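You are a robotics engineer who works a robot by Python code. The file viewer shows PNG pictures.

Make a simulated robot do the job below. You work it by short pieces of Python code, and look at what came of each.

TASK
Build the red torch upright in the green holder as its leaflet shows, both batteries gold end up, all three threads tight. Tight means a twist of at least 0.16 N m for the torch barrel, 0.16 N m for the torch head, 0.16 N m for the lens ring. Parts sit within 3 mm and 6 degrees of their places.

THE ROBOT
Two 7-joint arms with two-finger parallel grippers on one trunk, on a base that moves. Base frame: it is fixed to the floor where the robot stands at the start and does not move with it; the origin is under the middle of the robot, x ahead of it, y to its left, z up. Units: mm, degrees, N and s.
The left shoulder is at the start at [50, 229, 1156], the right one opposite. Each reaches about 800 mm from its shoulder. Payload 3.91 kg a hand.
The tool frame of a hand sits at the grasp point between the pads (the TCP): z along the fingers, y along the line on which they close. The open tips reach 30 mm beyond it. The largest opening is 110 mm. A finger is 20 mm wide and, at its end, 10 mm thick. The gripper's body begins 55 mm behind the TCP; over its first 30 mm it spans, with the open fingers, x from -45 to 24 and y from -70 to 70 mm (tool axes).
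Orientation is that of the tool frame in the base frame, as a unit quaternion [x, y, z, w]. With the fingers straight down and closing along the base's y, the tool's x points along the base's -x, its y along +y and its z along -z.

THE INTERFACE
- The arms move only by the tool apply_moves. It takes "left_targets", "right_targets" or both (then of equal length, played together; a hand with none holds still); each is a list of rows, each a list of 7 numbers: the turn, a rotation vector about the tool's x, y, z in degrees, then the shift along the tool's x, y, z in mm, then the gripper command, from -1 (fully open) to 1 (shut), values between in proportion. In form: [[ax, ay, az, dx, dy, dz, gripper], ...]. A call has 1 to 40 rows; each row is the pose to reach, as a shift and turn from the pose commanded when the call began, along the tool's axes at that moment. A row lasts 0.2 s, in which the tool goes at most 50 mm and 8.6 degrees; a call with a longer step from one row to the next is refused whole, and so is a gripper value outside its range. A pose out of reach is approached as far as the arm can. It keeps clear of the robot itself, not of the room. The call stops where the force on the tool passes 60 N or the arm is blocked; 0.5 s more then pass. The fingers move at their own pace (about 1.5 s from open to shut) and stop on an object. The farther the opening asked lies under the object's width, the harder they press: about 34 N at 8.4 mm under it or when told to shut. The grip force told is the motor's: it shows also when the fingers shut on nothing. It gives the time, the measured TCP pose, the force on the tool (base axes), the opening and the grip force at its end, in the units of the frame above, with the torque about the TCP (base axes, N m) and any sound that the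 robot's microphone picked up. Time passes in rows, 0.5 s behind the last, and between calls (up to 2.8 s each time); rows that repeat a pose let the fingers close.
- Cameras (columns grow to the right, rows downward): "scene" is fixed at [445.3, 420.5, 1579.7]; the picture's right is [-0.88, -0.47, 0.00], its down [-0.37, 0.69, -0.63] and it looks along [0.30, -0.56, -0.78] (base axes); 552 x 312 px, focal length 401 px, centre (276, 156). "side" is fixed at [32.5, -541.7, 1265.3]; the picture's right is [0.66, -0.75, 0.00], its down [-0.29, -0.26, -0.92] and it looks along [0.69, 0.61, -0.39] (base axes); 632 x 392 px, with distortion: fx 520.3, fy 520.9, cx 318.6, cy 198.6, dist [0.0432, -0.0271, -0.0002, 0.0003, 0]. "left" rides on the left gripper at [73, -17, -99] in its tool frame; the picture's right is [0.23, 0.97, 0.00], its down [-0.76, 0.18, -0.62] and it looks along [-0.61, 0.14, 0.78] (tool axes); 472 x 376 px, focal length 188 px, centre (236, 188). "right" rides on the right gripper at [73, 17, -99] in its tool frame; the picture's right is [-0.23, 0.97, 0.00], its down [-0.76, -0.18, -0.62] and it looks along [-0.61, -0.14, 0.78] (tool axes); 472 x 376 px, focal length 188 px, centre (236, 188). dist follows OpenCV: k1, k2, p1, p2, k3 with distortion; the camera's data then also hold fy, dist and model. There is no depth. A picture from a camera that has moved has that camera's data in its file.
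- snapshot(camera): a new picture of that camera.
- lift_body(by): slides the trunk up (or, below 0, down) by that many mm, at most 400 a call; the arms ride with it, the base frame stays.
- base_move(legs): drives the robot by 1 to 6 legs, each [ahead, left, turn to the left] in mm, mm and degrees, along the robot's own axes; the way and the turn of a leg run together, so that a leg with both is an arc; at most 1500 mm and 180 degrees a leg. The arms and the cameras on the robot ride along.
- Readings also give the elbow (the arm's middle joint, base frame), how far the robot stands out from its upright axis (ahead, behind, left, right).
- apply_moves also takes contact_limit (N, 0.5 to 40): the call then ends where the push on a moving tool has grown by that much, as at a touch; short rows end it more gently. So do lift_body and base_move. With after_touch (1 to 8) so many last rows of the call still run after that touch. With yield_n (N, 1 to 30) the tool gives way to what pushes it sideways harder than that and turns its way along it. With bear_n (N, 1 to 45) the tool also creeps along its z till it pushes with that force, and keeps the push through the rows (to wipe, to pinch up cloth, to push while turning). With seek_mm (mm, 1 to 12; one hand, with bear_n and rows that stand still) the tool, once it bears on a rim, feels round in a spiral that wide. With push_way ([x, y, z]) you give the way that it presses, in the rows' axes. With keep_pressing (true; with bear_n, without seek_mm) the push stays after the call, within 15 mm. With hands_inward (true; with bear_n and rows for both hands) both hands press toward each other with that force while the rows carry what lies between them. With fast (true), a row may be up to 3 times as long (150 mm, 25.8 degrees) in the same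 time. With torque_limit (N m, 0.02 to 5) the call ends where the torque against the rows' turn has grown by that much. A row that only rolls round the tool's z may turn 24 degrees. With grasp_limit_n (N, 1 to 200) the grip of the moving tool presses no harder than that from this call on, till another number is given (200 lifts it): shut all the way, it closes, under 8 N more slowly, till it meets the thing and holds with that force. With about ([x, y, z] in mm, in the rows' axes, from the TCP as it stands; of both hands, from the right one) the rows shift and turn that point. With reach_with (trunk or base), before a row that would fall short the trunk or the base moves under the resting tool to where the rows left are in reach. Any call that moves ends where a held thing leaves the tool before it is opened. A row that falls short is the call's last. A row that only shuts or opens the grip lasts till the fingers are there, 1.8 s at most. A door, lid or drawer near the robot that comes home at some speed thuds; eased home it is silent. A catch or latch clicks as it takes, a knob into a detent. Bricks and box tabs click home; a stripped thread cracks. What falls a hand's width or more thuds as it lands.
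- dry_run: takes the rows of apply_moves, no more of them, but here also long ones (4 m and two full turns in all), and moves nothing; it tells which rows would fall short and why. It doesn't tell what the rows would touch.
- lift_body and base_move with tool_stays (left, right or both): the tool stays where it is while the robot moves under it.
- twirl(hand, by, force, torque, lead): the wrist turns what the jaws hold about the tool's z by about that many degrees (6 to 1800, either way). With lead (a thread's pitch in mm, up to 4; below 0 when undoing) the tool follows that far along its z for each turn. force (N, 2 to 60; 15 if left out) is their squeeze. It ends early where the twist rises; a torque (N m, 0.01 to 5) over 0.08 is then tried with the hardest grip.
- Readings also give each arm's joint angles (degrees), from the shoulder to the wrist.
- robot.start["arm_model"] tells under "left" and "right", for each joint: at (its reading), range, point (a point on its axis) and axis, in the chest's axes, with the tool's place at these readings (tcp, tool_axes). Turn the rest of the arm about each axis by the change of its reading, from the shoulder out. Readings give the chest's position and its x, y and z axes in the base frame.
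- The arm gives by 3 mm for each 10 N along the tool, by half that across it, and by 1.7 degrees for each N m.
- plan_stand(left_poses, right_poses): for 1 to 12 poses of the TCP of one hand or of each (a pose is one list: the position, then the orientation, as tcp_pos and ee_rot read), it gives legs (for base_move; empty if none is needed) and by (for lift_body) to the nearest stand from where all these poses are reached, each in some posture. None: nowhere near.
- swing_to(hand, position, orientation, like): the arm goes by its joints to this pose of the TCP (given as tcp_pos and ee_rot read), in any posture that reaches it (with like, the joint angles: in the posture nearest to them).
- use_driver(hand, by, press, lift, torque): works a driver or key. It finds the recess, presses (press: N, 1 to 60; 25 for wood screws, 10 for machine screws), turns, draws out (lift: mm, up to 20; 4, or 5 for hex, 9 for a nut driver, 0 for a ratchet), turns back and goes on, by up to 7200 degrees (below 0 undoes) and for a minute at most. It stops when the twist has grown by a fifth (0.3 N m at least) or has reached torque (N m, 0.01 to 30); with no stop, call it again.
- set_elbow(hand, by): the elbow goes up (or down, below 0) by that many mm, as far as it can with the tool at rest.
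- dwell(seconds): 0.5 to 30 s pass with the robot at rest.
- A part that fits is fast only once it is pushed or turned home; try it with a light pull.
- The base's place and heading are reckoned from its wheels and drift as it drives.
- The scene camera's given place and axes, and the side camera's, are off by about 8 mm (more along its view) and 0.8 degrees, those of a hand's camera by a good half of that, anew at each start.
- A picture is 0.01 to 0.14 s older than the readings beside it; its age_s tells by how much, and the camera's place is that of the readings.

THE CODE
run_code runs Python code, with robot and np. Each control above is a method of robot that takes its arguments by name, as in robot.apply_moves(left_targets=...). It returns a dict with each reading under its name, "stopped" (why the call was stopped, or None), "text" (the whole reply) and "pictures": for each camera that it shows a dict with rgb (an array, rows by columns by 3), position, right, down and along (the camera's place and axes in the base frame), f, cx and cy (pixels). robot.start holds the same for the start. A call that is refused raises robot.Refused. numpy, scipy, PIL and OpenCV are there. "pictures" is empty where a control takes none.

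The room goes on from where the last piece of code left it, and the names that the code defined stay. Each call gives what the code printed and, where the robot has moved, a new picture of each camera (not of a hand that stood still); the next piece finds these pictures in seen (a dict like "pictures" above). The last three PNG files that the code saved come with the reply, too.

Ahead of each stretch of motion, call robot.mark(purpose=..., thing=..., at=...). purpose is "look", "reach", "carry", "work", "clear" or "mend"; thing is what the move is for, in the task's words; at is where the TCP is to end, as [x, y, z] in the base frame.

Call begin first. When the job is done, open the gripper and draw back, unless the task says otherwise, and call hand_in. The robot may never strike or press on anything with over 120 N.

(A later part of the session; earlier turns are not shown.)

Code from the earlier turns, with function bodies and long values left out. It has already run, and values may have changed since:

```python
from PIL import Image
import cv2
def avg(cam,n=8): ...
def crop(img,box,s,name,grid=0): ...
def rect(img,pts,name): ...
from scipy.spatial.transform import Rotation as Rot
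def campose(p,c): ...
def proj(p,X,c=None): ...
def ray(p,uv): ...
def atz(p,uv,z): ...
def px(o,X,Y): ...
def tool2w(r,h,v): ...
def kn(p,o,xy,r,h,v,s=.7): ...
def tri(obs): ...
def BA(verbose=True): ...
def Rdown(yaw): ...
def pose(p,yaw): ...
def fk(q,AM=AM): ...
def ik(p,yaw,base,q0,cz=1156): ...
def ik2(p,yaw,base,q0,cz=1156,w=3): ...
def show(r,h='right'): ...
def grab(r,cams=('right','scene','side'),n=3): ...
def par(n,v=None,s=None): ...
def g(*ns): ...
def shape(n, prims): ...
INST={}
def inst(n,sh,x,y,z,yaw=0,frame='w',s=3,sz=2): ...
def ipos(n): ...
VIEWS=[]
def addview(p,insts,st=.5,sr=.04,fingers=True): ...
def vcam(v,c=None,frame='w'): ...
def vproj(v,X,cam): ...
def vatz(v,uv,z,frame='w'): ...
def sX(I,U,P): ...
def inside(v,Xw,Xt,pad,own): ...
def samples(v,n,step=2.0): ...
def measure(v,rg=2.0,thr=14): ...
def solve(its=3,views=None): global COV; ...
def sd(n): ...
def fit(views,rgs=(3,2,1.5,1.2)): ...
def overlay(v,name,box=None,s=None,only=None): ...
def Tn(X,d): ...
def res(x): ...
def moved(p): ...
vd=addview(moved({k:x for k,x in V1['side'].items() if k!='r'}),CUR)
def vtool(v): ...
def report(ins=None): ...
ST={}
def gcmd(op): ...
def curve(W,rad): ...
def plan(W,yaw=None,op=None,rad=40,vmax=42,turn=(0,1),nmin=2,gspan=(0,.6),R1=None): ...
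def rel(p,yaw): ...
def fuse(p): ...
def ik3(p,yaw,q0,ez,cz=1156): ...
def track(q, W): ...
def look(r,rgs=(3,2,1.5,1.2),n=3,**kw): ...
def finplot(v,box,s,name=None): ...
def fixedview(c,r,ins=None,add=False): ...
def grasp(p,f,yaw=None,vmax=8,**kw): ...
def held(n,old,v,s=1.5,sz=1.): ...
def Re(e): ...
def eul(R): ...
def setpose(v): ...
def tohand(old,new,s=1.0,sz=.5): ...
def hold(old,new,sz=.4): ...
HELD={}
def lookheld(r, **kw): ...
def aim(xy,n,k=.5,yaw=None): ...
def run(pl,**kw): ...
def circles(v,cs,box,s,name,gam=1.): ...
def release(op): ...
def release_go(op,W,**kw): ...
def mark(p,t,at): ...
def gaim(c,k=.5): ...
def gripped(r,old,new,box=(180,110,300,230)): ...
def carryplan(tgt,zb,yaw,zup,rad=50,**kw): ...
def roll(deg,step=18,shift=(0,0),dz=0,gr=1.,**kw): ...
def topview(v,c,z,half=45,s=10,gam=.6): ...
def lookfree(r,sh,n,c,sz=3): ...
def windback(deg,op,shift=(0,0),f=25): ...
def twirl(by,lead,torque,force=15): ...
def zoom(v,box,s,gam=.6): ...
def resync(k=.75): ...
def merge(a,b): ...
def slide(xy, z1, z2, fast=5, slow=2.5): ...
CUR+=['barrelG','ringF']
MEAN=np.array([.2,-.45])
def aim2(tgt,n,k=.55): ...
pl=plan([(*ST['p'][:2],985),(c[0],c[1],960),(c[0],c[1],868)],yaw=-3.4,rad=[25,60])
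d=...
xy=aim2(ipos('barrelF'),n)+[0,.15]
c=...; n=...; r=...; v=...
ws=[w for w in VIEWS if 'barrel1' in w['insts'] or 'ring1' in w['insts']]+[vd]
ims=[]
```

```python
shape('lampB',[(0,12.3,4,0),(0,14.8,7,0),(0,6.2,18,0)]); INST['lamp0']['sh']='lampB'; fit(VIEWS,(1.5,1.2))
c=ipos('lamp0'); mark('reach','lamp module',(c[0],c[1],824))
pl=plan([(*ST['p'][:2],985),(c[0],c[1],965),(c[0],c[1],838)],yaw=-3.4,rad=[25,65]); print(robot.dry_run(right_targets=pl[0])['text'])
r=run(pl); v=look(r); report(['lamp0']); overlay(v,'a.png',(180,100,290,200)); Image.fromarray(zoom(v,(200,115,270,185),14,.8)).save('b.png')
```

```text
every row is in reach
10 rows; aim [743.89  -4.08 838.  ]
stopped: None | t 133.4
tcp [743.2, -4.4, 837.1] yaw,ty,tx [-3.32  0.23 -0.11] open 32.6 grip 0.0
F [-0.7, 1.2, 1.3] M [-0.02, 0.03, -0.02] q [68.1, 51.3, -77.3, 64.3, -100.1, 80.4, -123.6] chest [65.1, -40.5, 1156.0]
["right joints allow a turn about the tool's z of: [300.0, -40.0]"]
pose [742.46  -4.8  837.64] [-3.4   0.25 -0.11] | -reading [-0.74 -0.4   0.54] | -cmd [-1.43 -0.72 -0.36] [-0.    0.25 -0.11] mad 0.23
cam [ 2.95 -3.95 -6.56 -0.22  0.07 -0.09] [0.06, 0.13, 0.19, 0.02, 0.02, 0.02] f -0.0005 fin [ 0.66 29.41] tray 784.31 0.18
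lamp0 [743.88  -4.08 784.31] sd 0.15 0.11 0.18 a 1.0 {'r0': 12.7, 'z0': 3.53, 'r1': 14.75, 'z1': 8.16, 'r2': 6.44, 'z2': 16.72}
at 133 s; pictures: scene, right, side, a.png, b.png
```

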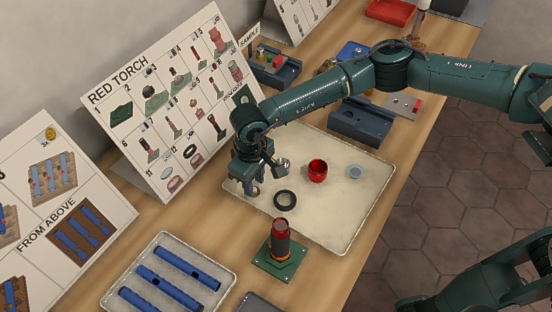

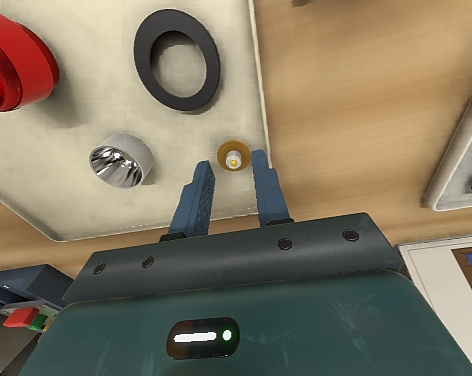

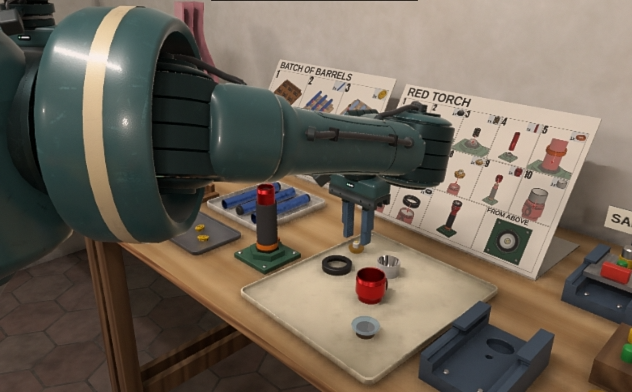

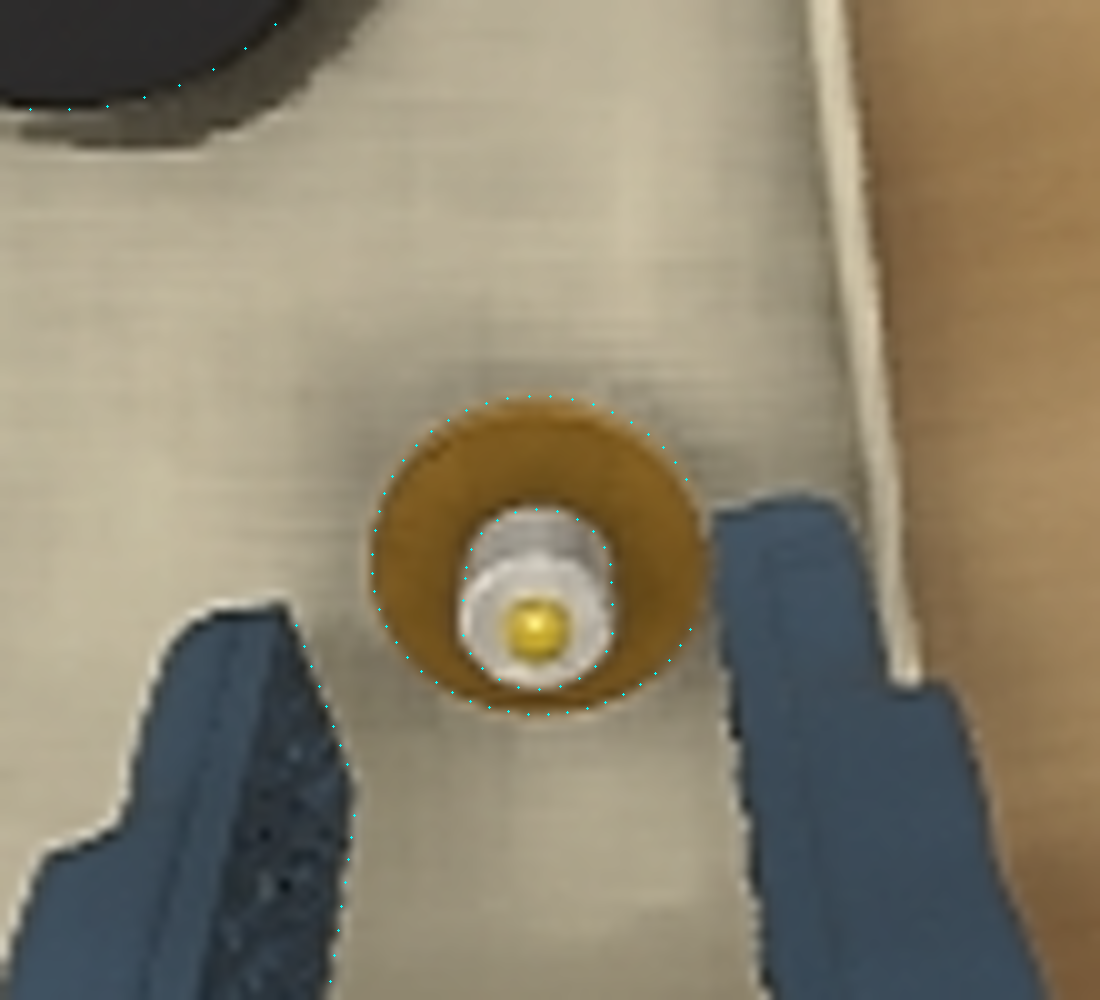

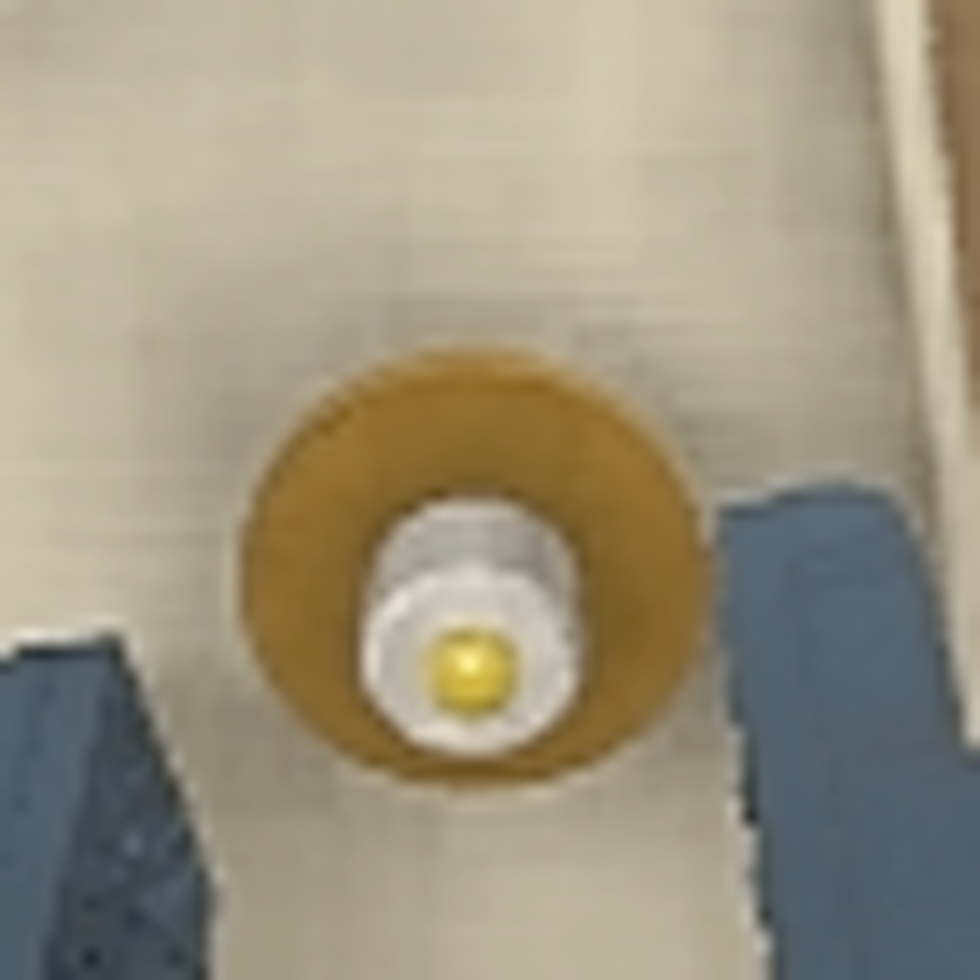

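```python
r=grasp((*gaim(ipos('lamp0'),.45),824.6),14,vmax=10)
v=gripped(r,'lamp0','lamp1',(180,110,290,210))
if 10<r['right_opening']<15:
    c=ipos('barrelF'); mark('carry','lamp module',(c[0],c[1],958))
    r=run(carryplan(c-[*MEAN,0],927,-3.4,(990,1000),rad=[90,28]))
    v,n=lookheld(r); report(['barrelF']); overlay(v,'b.png',(180,85,290,200))
```

```text
3 rows; aim [744.52  -3.76 824.6 ]
stopped: None | t 135.8
tcp [744.5, -4.3, 824.1] yaw,ty,tx [-3.32  0.23  0.01] open 11.9 grip 13.4
F [-0.6, 0.4, 0.8] M [-0.01, -0.02, -0.02] q [67.1, 50.3, -77.5, 62.4, -100.4, 78.8, -124.4] chest [65.1, -40.6, 1156.0]
["right joints allow a turn about the tool's z of: [300.0, -40.0]"]
pose [744.3   -4.39 824.59] [-3.4   0.2  -0.01] | -reading [-0.2  -0.09  0.49] | -cmd [-0.22 -0.64 -0.01] [ 0.    0.2  -0.01] mad 0.26
cam [ 2.94 -3.93 -6.57 -0.21  0.07 -0.1 ] [0.06, 0.13, 0.18, 0.02, 0.02, 0.02] f -0.0006 fin [ 0.66 29.37] tray 784.34 0.18
lamp1 [744.14  -4.17 784.34] sd 0.21 0.24 0.18 a 1.3 {'r0': 12.6, 'z0': 3.72, 'r1': 14.64, 'z1': 8.17, 'r2': 6.42, 'z2': 16.7}
held [3.000e-02 2.300e-01 4.025e+01] 4.7
dry: every row is in reach
12 rows; aim [612.84 105.35 967.25]
stopped: None | t 138.5
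tcp [613.3, 104.3, 967.1] yaw,ty,tx [-3.32  0.23  0.01] open 11.9 grip 13.1
F [-0.3, -0.3, 0.0] M [-0.03, -0.01, 0.0] q [80.6, 45.4, -76.0, 89.4, -96.5, 97.3, -93.0] chest [64.8, -41.4, 1155.1]
["right joints allow a turn about the tool's z of: [270.0, -80.0]"]
pose [613.49 104.53 967.39] [-3.47  0.19 -0.12] | -reading [0.19 0.23 0.29] | -cmd [ 0.66 -0.82  0.14] [-0.07  0.19 -0.12] mad 0.18
free z, in tool [ 0.23 -0.06 40.4 ]
pose [613.49 104.55 967.41] [-3.48  0.19 -0.12] | -reading [0.19 0.25 0.31] | -cmd [ 0.65 -0.81  0.15] [-0.08  0.19 -0.12] mad 0.18
lamp1h1 [613.03 104.46 927.15] a 1.3 in tool [ 3.300e-01 -3.000e-02  4.026e+01]
cam [ 2.95 -3.95 -6.53 -0.21  0.07 -0.1 ] [0.06, 0.13, 0.18, 0.02, 0.02, 0.02] f -0.0006 fin [ 0.66 29.39] tray 784.31 0.18
barrelF [613.03 104.9  806.43] sd 0.14 0.1 0.23 a -2.3 {'r0': 15.7, 'z0': 108.62, 'h0': 13.5, 'r1': 15.45, 'z1': 116.54}
at 139 s; pictures: scene, right, side, a.png, b.png
```

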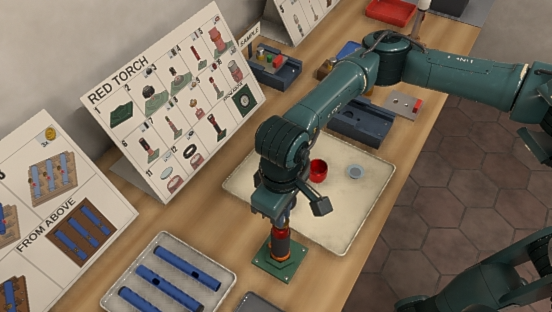

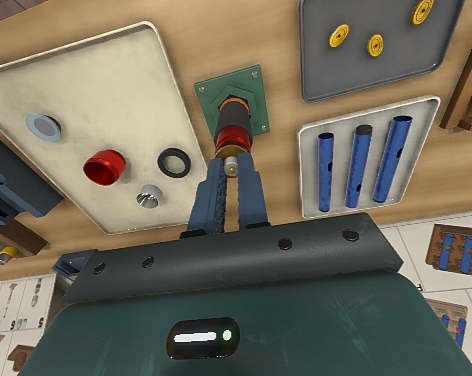

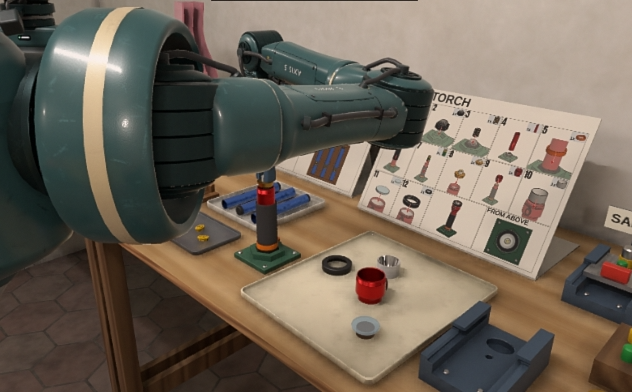

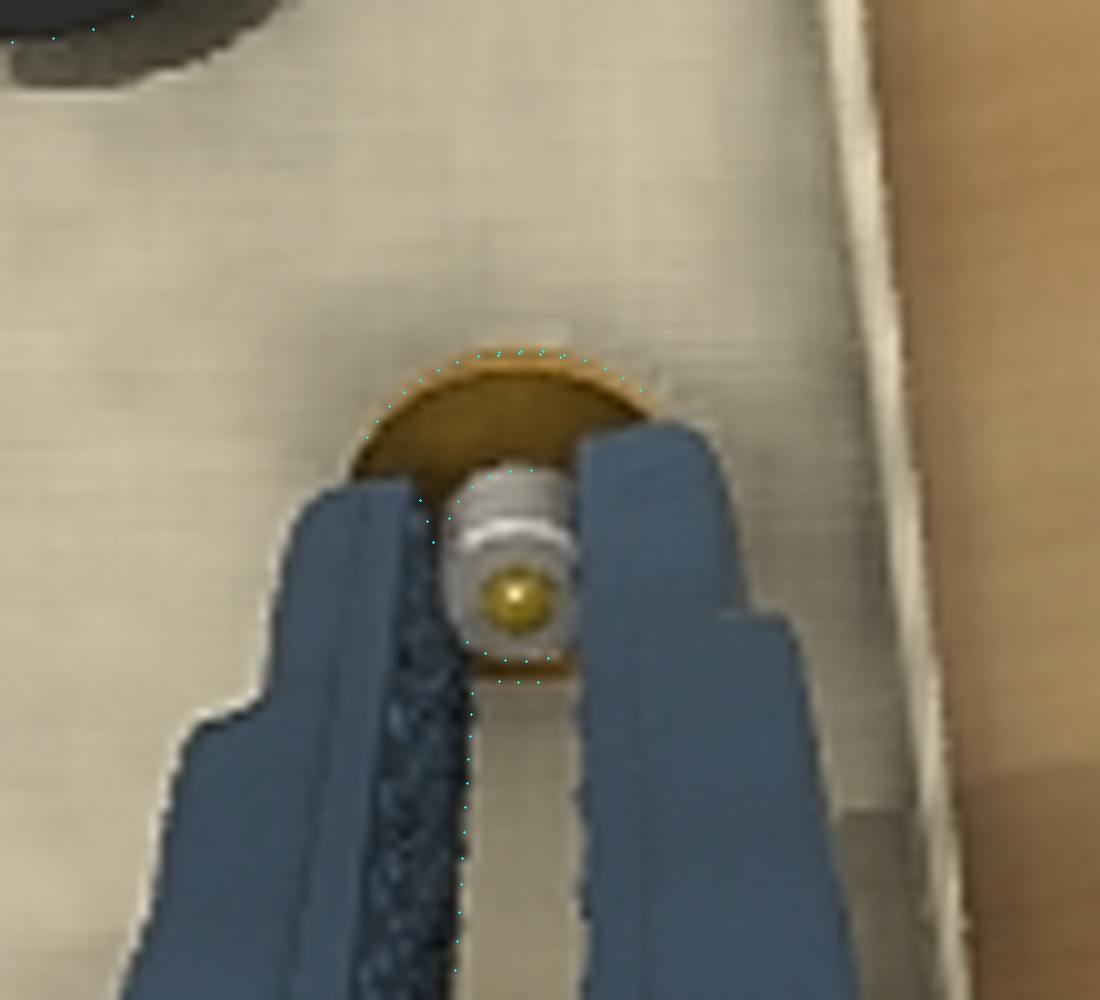

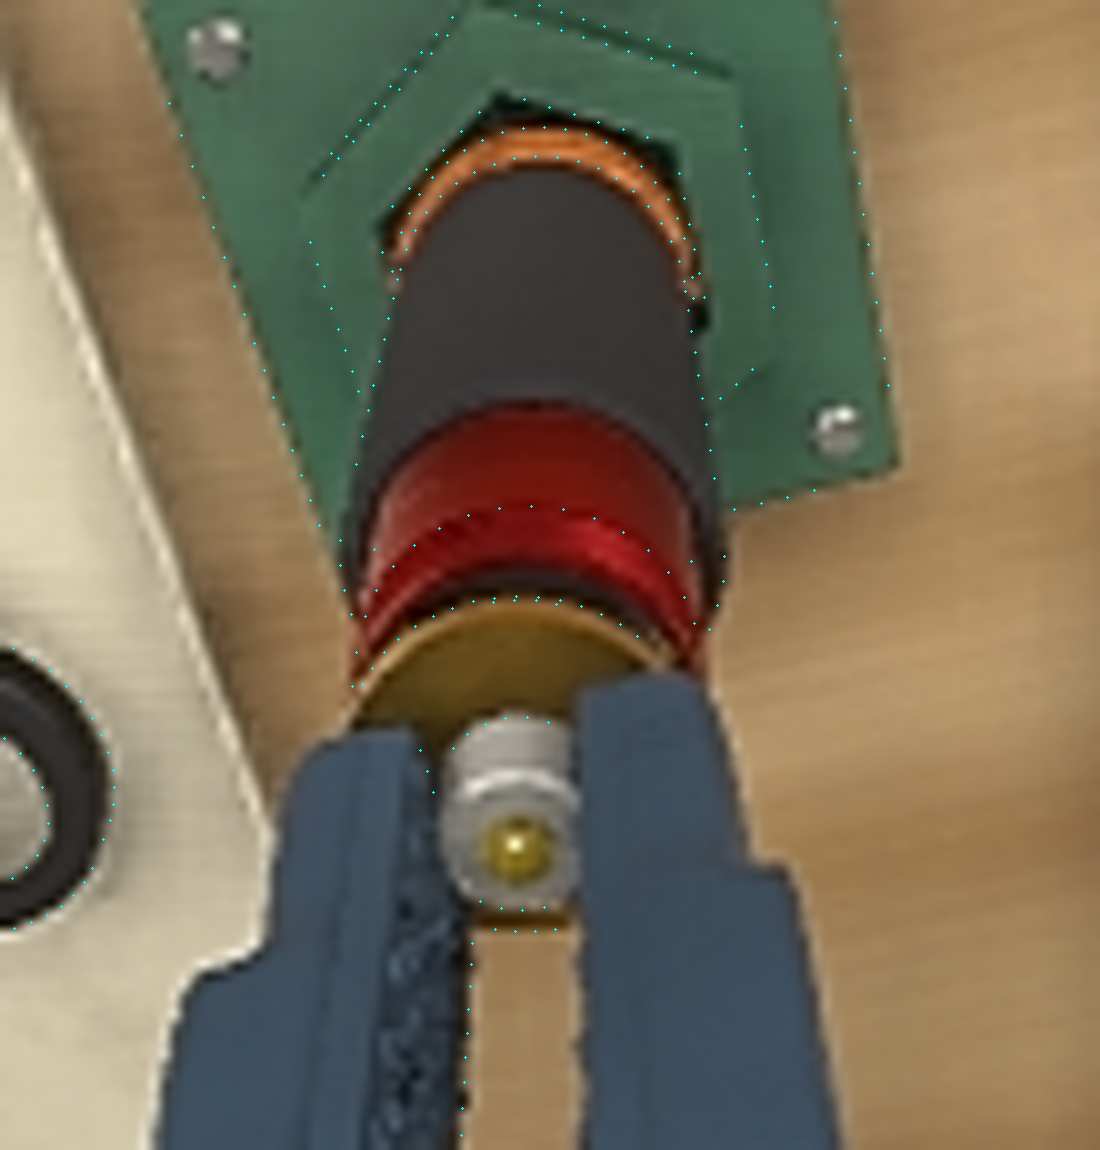

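```python
xy=aim2(ipos('barrelF'),n,.7)
r=run(slide(xy,954.5,954.5,slow=2),contact_limit=3)
v,n=lookheld(r); overlay(v,'a.png',(180,85,290,200))
w=fixedview('side',r,CUR+[n]); overlay(w,'b.png',(240,160,290,215),16)
```

```text
7 rows; aim [612.93 105.66 954.5 ]
stopped: stopped in row 7 (right hand): the force on the tool changed by as much as was asked; the commanded pose now lies on the row's line, as far along as the tool got | t 140.5
tcp [612.8, 104.5, 959.3] yaw,ty,tx [-3.32  0.23  0.01] open 11.9 grip 12.9
F [0.3, -0.4, 0.1] M [0.04, 0.0, -0.01] q [79.8, 45.3, -76.4, 89.4, -97.1, 96.3, -93.1] chest [64.7, -41.5, 1155.1]
["right joints allow a turn about the tool's z of: [270.0, -80.0]"]
pose [613.2  105.25 959.2 ] [-3.43  0.16 -0.07] | -reading [ 0.4   0.75 -0.1 ] | -cmd [ 0.27 -0.41 -0.1 ] [-0.03  0.16 -0.07] mad 0.17
free z, in tool [ 0.18 -0.31 40.47]
pose [613.2  105.24 959.2 ] [-3.43  0.16 -0.07] | -reading [ 0.4   0.74 -0.1 ] | -cmd [ 0.27 -0.42 -0.1 ] [-0.03  0.16 -0.07] mad 0.17
lamp1h2 [612.78 104.93 918.95] a 1.3 in tool [ 0.28 -0.28 40.25]
at 140 s; pictures: scene, right, side, a.png, b.png
```

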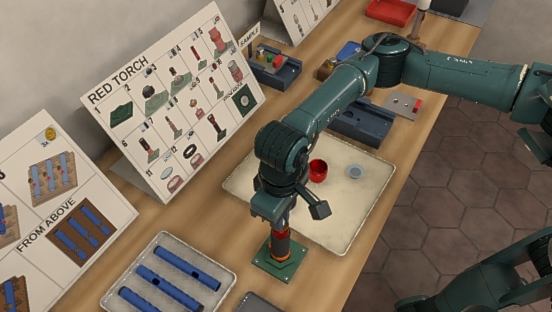

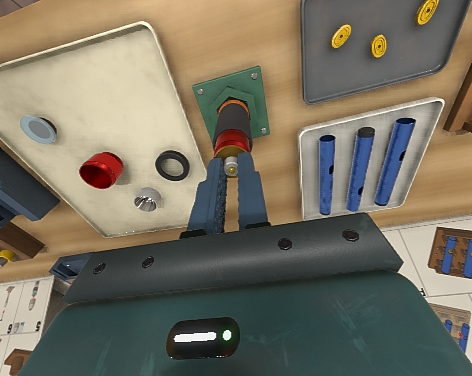

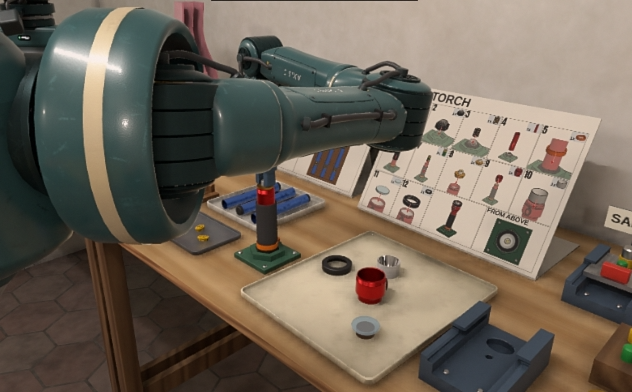

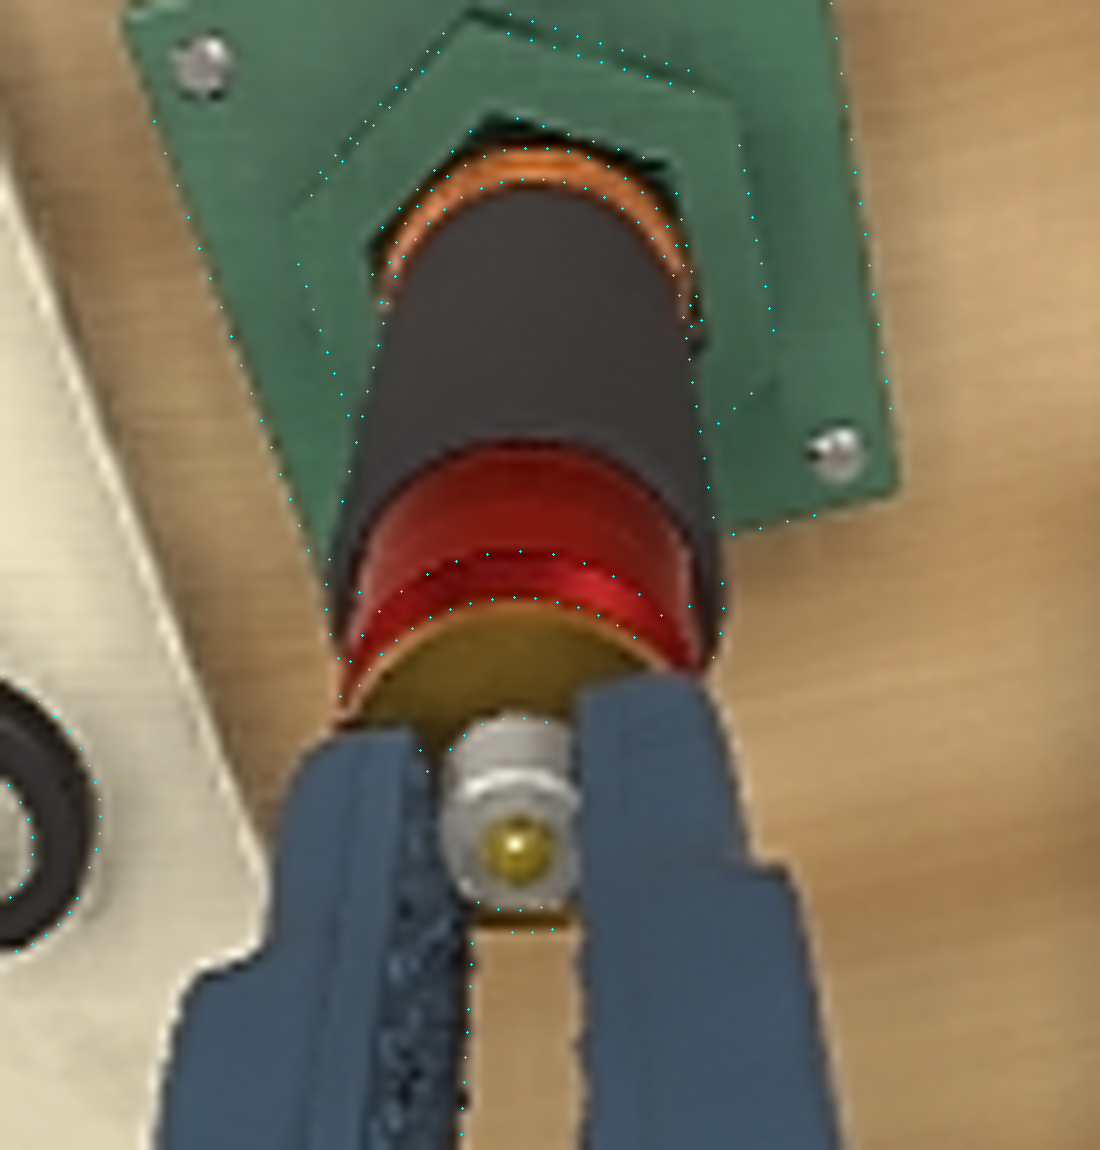

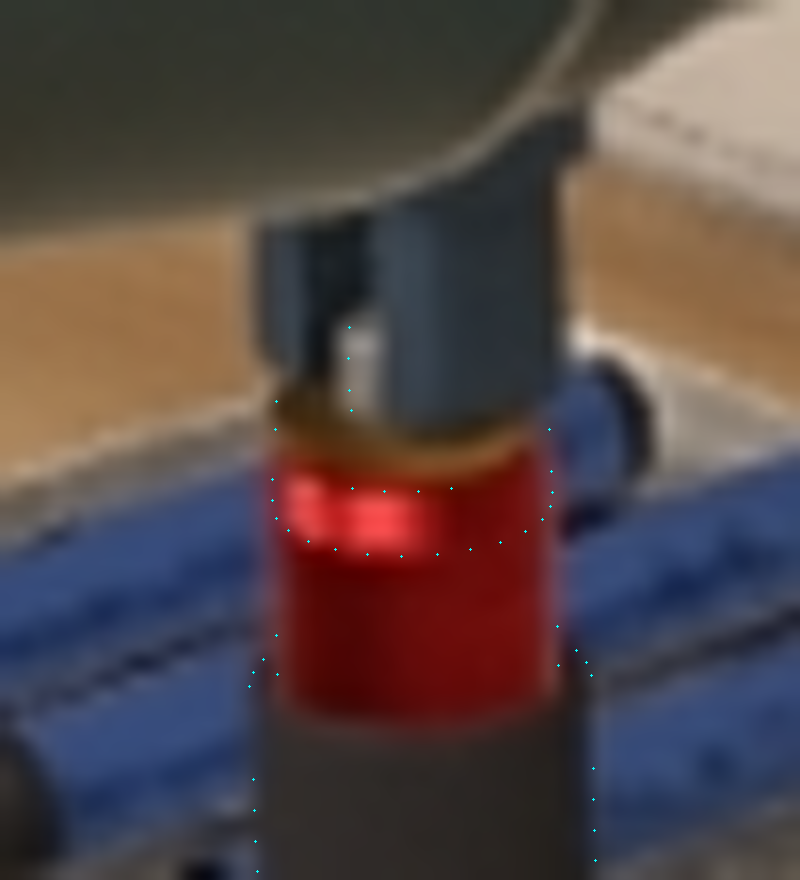

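```python
c=ipos('head0'); report(['head0'])
def unwrap(w,c,rr,z0=-2,z1=48,s=8):
    th=np.radians(np.arange(-180,180,.25)); z=np.arange(z1,z0,-1/s); T,Z=np.meshgrid(th,z)
    Q=np.stack([c[0]+rr*np.cos(T),c[1]+rr*np.sin(T),c[2]+Z],-1); cam=vcam(w); uv=vproj(w,Q,cam).astype(np.float32)-.5
    im=cv2.remap(w['p']['rgb'],uv[...,0],uv[...,1],cv2.INTER_CUBIC); vis=((cam[0]-Q)[...,0]*np.cos(T)+(cam[0]-Q)[...,1]*np.sin(T))>0
    return (im*vis[...,None]).astype(np.uint8)
ws=[vd]+[[w for w in VIEWS if k in w['insts']][0] for k in ['cap1','spring1','b21']]
ims=[]
for w in ws:
    u=vproj(w,c+[21,-13,24],vcam(w)).astype(int); b=(u[0]-22,u[1]-22,u[0]+22,u[1]+22); im=zoom(w,b,14,.7).copy()
    for k,z in enumerate((15,25,35)):
        for a in (-60,-45,-30,-15):
            q=vproj(w,c+[26*np.cos(np.radians(a)),26*np.sin(np.radians(a)),z],vcam(w)); cv2.circle(im,(int((q[0]-b[0])*14),int((q[1]-b[1])*14)),2+(a==-30)*2,[(0,255,255),(255,255,0),(0,255,0)][k],-1)
    ims.append(im)
Image.fromarray(np.vstack([np.hstack(ims[:2]),np.hstack(ims[2:])])).save('a.png')
```

```text
cam [ 2.95 -3.92 -6.55 -0.21  0.07 -0.1 ] [0.06, 0.13, 0.18, 0.02, 0.02, 0.02] f -0.0007 fin [ 0.66 29.34] tray 784.38 0.18
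head0 [ 634.81 -120.09  784.38] sd 0.12 0.11 0.18 a -5.5 {'r0': 20.21, 'z0': 12.03, 'r1': 24.37, 'z1': 34.53, 'h1': 21.0, 'r2': 23.54, 'z2': 42.45}
at 140 s; pictures: a.png
```

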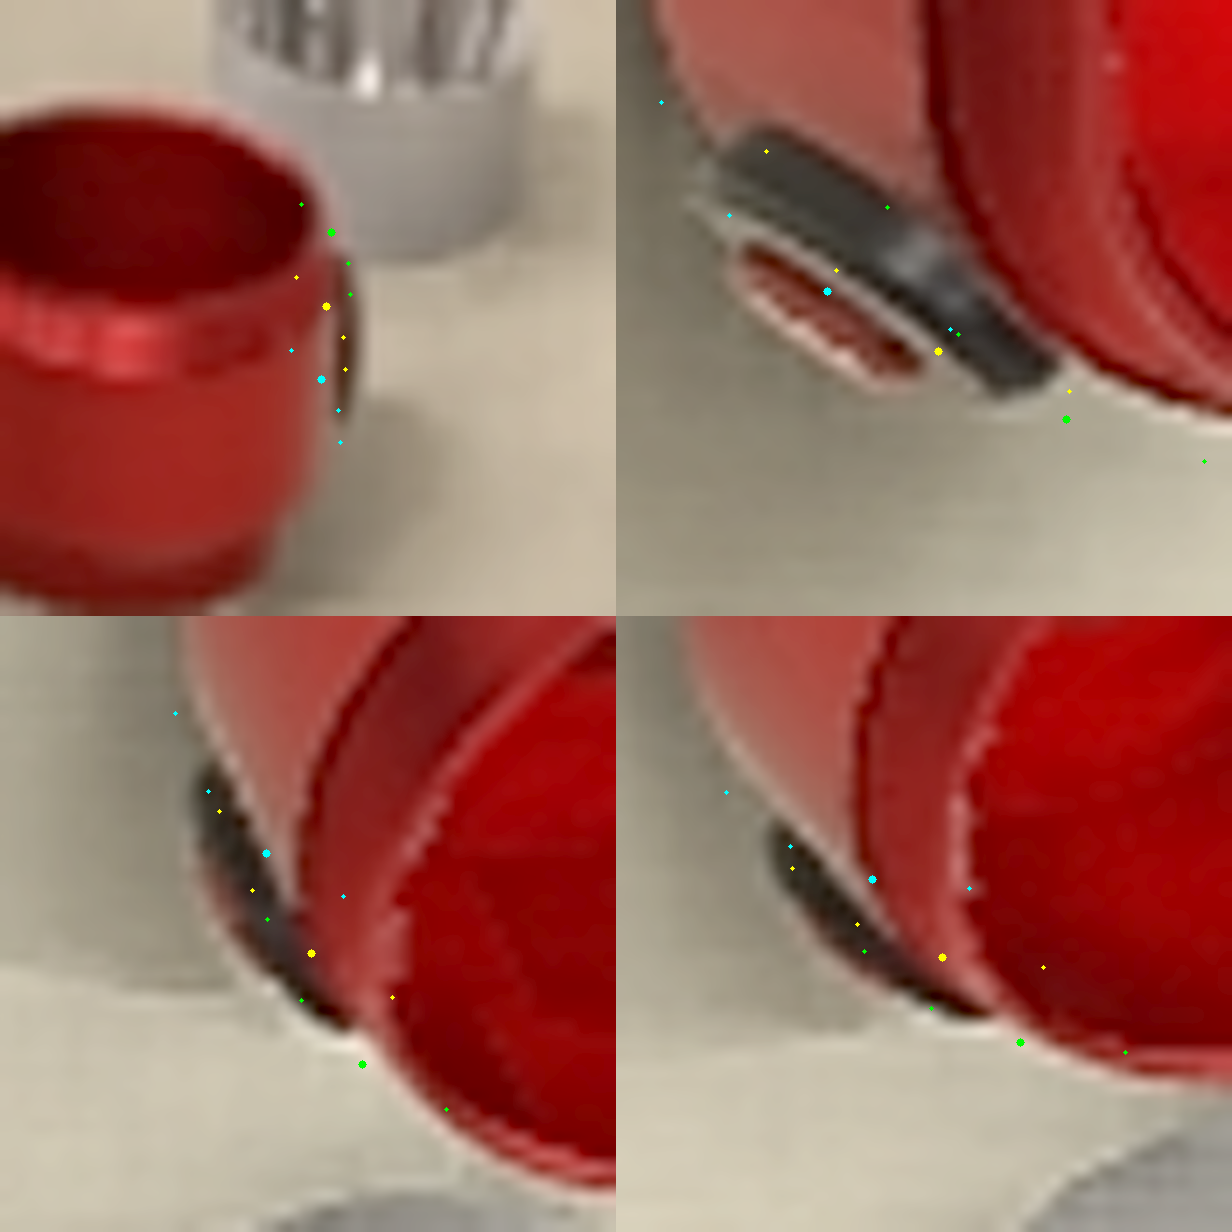

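```python
mark('clear','lamp module',ST['p']); r=release(24)
inst('lampF','lampB',612.9,104.9,918.8,s=1,sz=.7); CUR.append('lampF')
v=look(r); report(['lampF','barrelF']); overlay(v,'b.png',(180,85,290,200))
c=ipos('head0'); mark('reach','torch head',(c[0],c[1],835))
pl=plan([(*ST['p'][:2],1000),(c[0],c[1],970),(c[0],c[1],858)],yaw=-44,op=64,rad=[25,65],turn=(.08,.8),gspan=(0,1)); print(robot.dry_run(right_targets=pl[0])['text'])
r=run(pl); v=look(r); report(['head0']); overlay(v,'a.png',(160,90,310,220))
```

```text
1 rows; aim [612.93 105.66 959.3 ]
stopped: None | t 141.0
tcp [612.8, 104.5, 959.3] yaw,ty,tx [-3.32  0.23  0.01] open 23.9 grip 0.1
F [-0.9, 0.0, -0.4] M [0.02, -0.04, -0.01] q [79.8, 45.3, -76.4, 89.4, -97.1, 96.3, -93.0] chest [64.8, -41.5, 1155.1]
["right joints allow a turn about the tool's z of: [270.0, -80.0]"]
pose [613.19 105.27 959.16] [-3.42  0.17 -0.08] | -reading [ 0.39  0.77 -0.14] | -cmd [ 0.25 -0.4  -0.14] [-0.02  0.17 -0.08] mad 0.17
cam [ 2.94 -3.9  -6.58 -0.22  0.07 -0.1 ] [0.06, 0.13, 0.18, 0.02, 0.02, 0.02] f -0.0008 fin [ 0.66 29.3 ] tray 784.46 0.17
lampF [612.85 104.96 918.84] sd 0.32 0.19 0.5 a 0.0 {'r0': 12.71, 'z0': 3.69, 'r1': 14.75, 'z1': 8.13, 'r2': 6.47, 'z2': 16.69}
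barrelF [612.94 104.84 806.65] sd 0.13 0.1 0.21 a -3.4 {'r0': 15.81, 'z0': 108.62, 'h0': 13.5, 'r1': 15.6, 'z1': 116.37}
every row is in reach
12 rows; aim [ 634.8  -120.09  858.  ]
stopped: None | t 143.9
tcp [635.0, -119.7, 855.1] yaw,ty,tx [-4.379e+01  3.600e-01  2.000e-02] open 63.8 grip 0.1
F [0.5, 0.2, 0.7] M [-0.01, 0.02, -0.01] q [61.3, 81.3, -78.7, 104.8, -98.4, 74.8, -71.4] chest [64.7, -41.5, 1155.1]
["right joints allow a turn about the tool's z of: [240.0, -100.0]"]
pose [ 635.08 -119.4   855.64] [-43.75   0.28   0.06] | -reading [0.08 0.3  0.54] | -cmd [ 0.27  0.69 -2.36] [0.25 0.28 0.06] mad 0.26
cam [ 2.94 -3.91 -6.48 -0.21  0.07 -0.1 ] [0.06, 0.12, 0.17, 0.02, 0.02, 0.02] f -0.001 fin [ 0.65 29.34] tray 784.36 0.17
head0 [ 634.81 -120.12  784.36] sd 0.12 0.11 0.17 a -5.5 {'r0': 20.2, 'z0': 12.01, 'r1': 24.36, 'z1': 34.49, 'h1': 21.0, 'r2': 23.62, 'z2': 42.34}
at 144 s; pictures: scene, right, side, b.png, a.png
```

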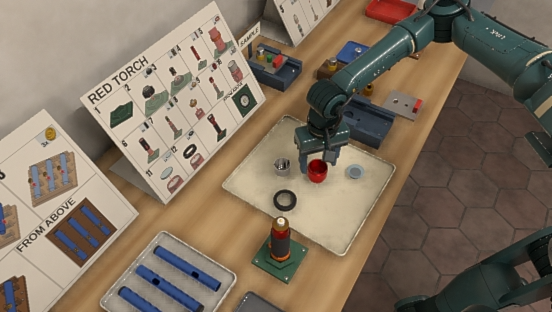

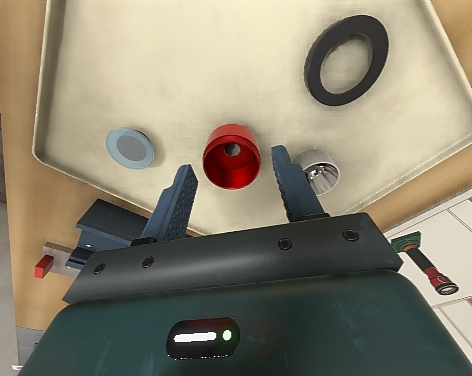

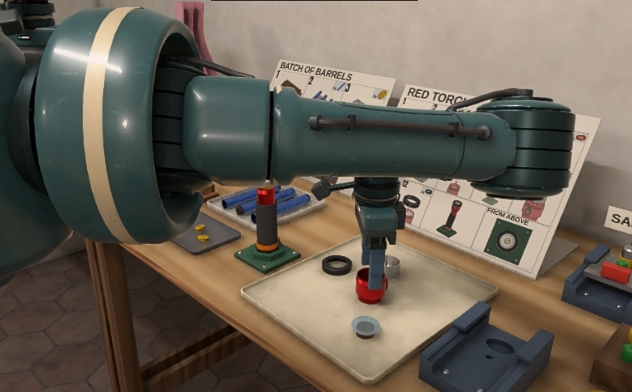

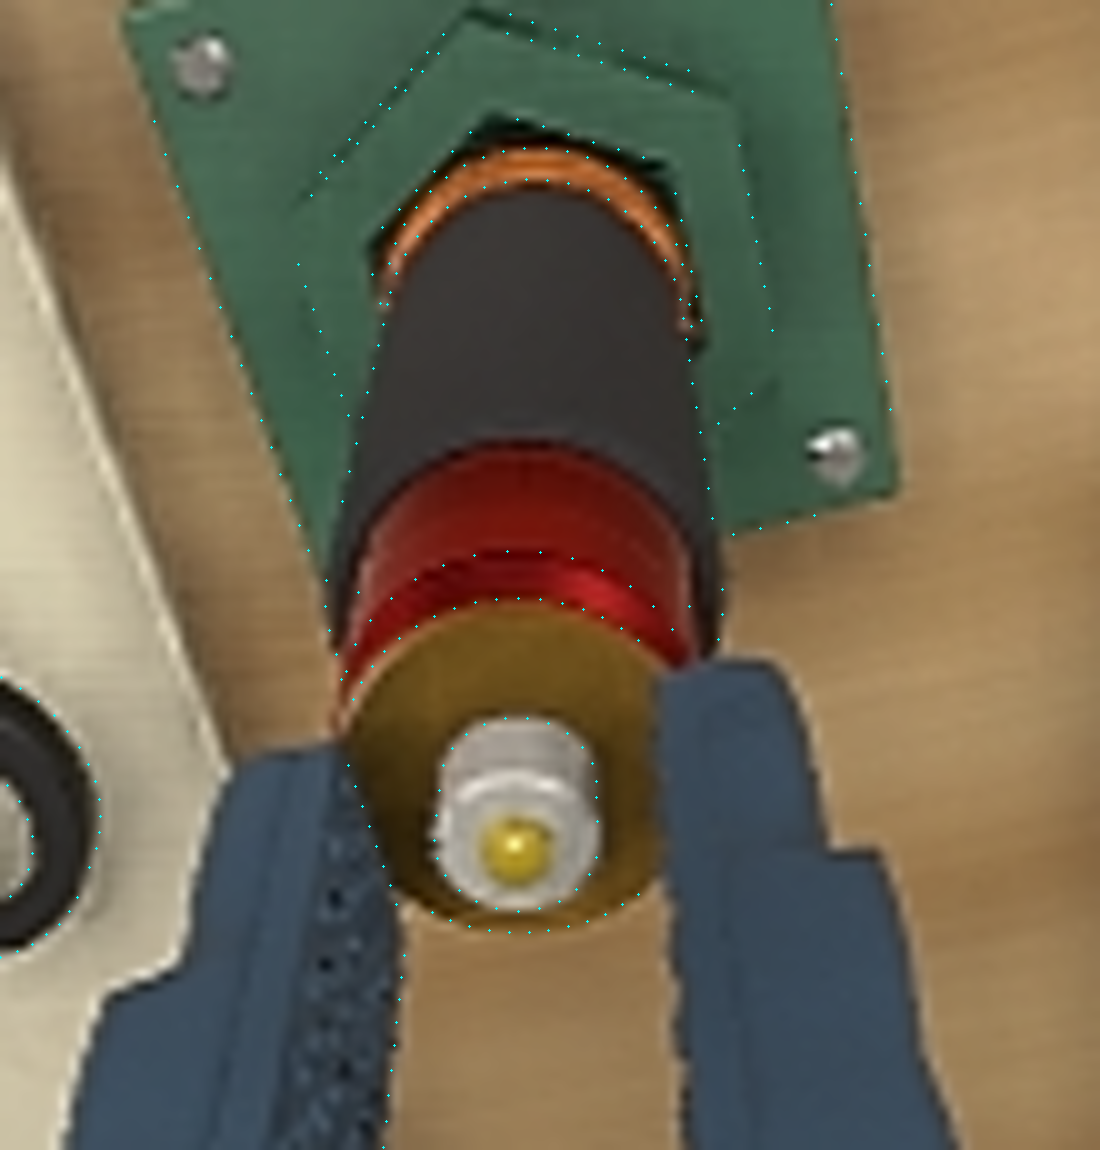

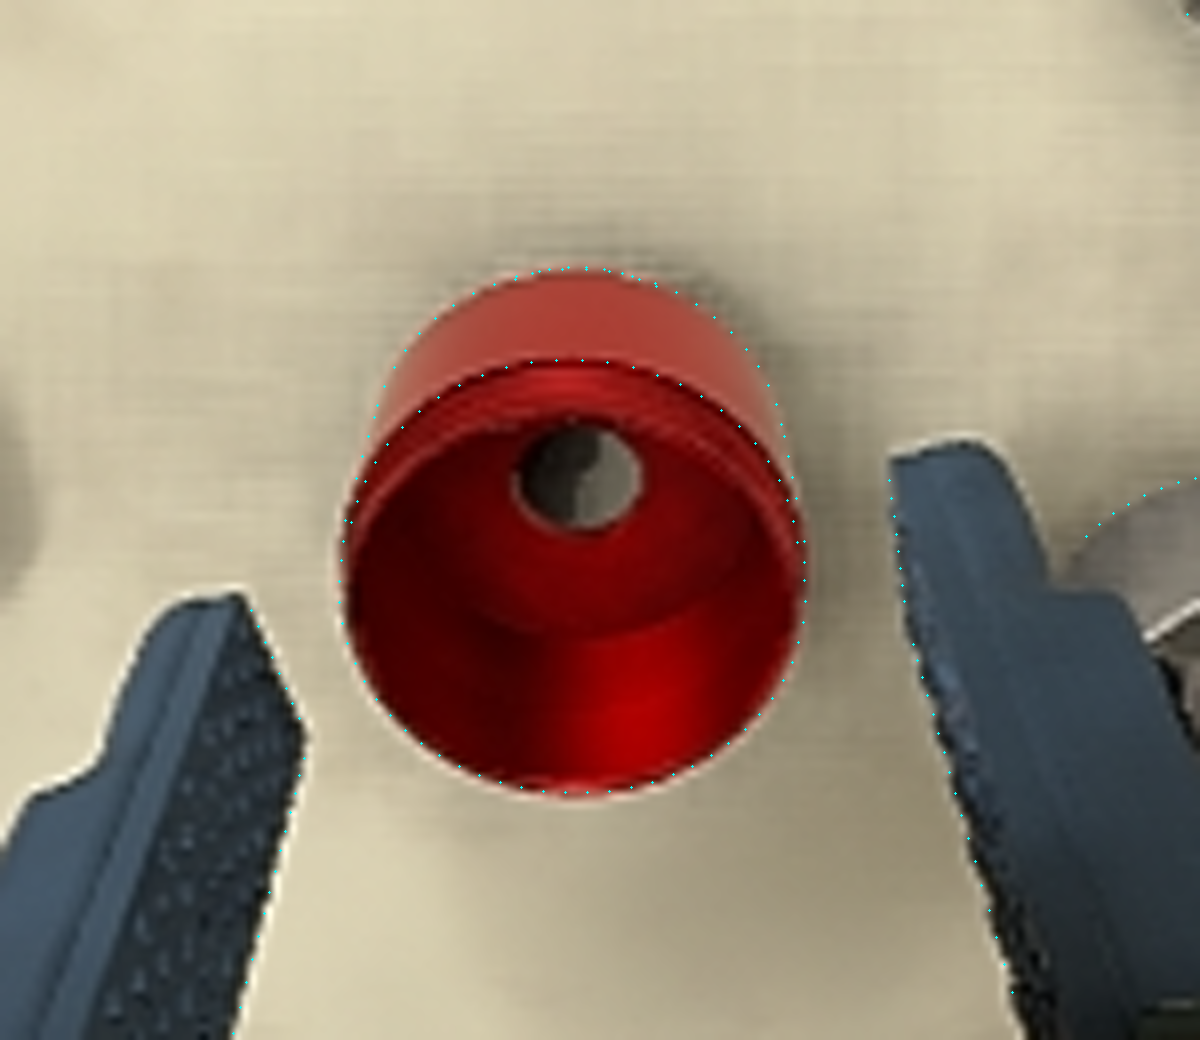

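```python
ST['R']=Rot.from_euler('y',.18,degrees=True)*ST['R']; ST['p']=ST['p']+[0,0,-.5]
r=grasp((*gaim(ipos('head0'),.3),833),22,vmax=12,yaw=-44)
v=gripped(r,'head0','head1',(170,100,300,230))
if 45<r['right_opening']<51:
    c=ipos('barrelF'); mark('carry','torch head',(c[0],c[1],970))
    pl=carryplan(c-[*MEAN,0],944,55,(1020,1025),rad=[100,28],turn=(.08,.97))
    r=run(pl)
    v,n=lookheld(r); report(['barrelF']); overlay(v,'b.png',(170,70,300,230))
    w=fixedview('scene',r,CUR+[n]); overlay(w,'c.png',(245,180,325,290))
```

```text
4 rows; aim [ 634.73 -120.32  833.  ]
stopped: None | t 146.0
tcp [634.4, -121.5, 831.9] yaw,ty,tx [-44.05  -0.19   0.17] open 48.0 grip 19.5
F [0.3, -0.4, 0.5] M [0.01, 0.01, 0.01] q [58.8, 80.4, -79.9, 103.7, -100.2, 70.9, -70.8] chest [64.8, -41.5, 1155.1]
["right joints allow a turn about the tool's z of: [240.0, -100.0]"]
pose [ 634.15 -120.72  831.99] [-44.04  -0.1    0.28] | -reading [-0.25  0.78  0.09] | -cmd [-0.58 -0.4  -1.01] [-0.04 -0.1   0.28] mad 0.24
cam [ 2.93 -3.9  -6.46 -0.21  0.07 -0.11] [0.06, 0.13, 0.17, 0.02, 0.02, 0.02] f -0.0013 fin [ 0.65 29.33] tray 784.37 0.17
head1 [ 634.15 -120.58  784.37] sd 0.15 0.14 0.17 a -3.3 {'r0': 20.21, 'z0': 12.0, 'r1': 24.37, 'z1': 34.44, 'h1': 21.0, 'r2': 23.65, 'z2': 42.34}
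held [-1.000e-02 -1.200e-01  4.762e+01] 40.8
dry: every row is in reach
20 rows; aim [612.75 105.29 991.62]
stopped: None | t 150.2
tcp [613.1, 106.9, 991.0] yaw,ty,tx [55.03  0.   -0.  ] open 48.0 grip 19.8
F [0.0, 0.2, 0.4] M [-0.01, -0.01, 0.01] q [81.6, 44.7, -73.2, 89.6, -96.3, 100.8, -150.8] chest [65.5, -40.1, 1155.6]
["right joints allow a turn about the tool's z of: [320.0, -20.0]"]
pose [612.41 105.71 991.38] [54.85 -0.09 -0.06] | -reading [-0.69 -1.19  0.38] | -cmd [-0.34  0.42 -0.23] [-0.15 -0.09 -0.06] mad 0.21
free z, in tool [ 0.26  0.24 47.27]
pose [612.43 105.72 991.36] [54.85 -0.09 -0.06] | -reading [-0.67 -1.18  0.36] | -cmd [-0.32  0.43 -0.26] [-0.15 -0.09 -0.06] mad 0.22
head1h1 [612.36 105.66 943.75] a 95.8 in tool [ 0.09  0.11 47.61]
cam [ 2.95 -3.94 -6.39 -0.2   0.07 -0.11] [0.06, 0.12, 0.16, 0.02, 0.02, 0.02] f -0.0014 fin [ 0.65 29.41] tray 784.28 0.16
barrelF [612.98 104.88 806.44] sd 0.13 0.1 0.23 a -2.7 {'r0': 15.7, 'z0': 108.67, 'h0': 13.5, 'r1': 15.44, 'z1': 116.53}
at 150 s; pictures: scene, right, side, a.png, b.png, c.png
```

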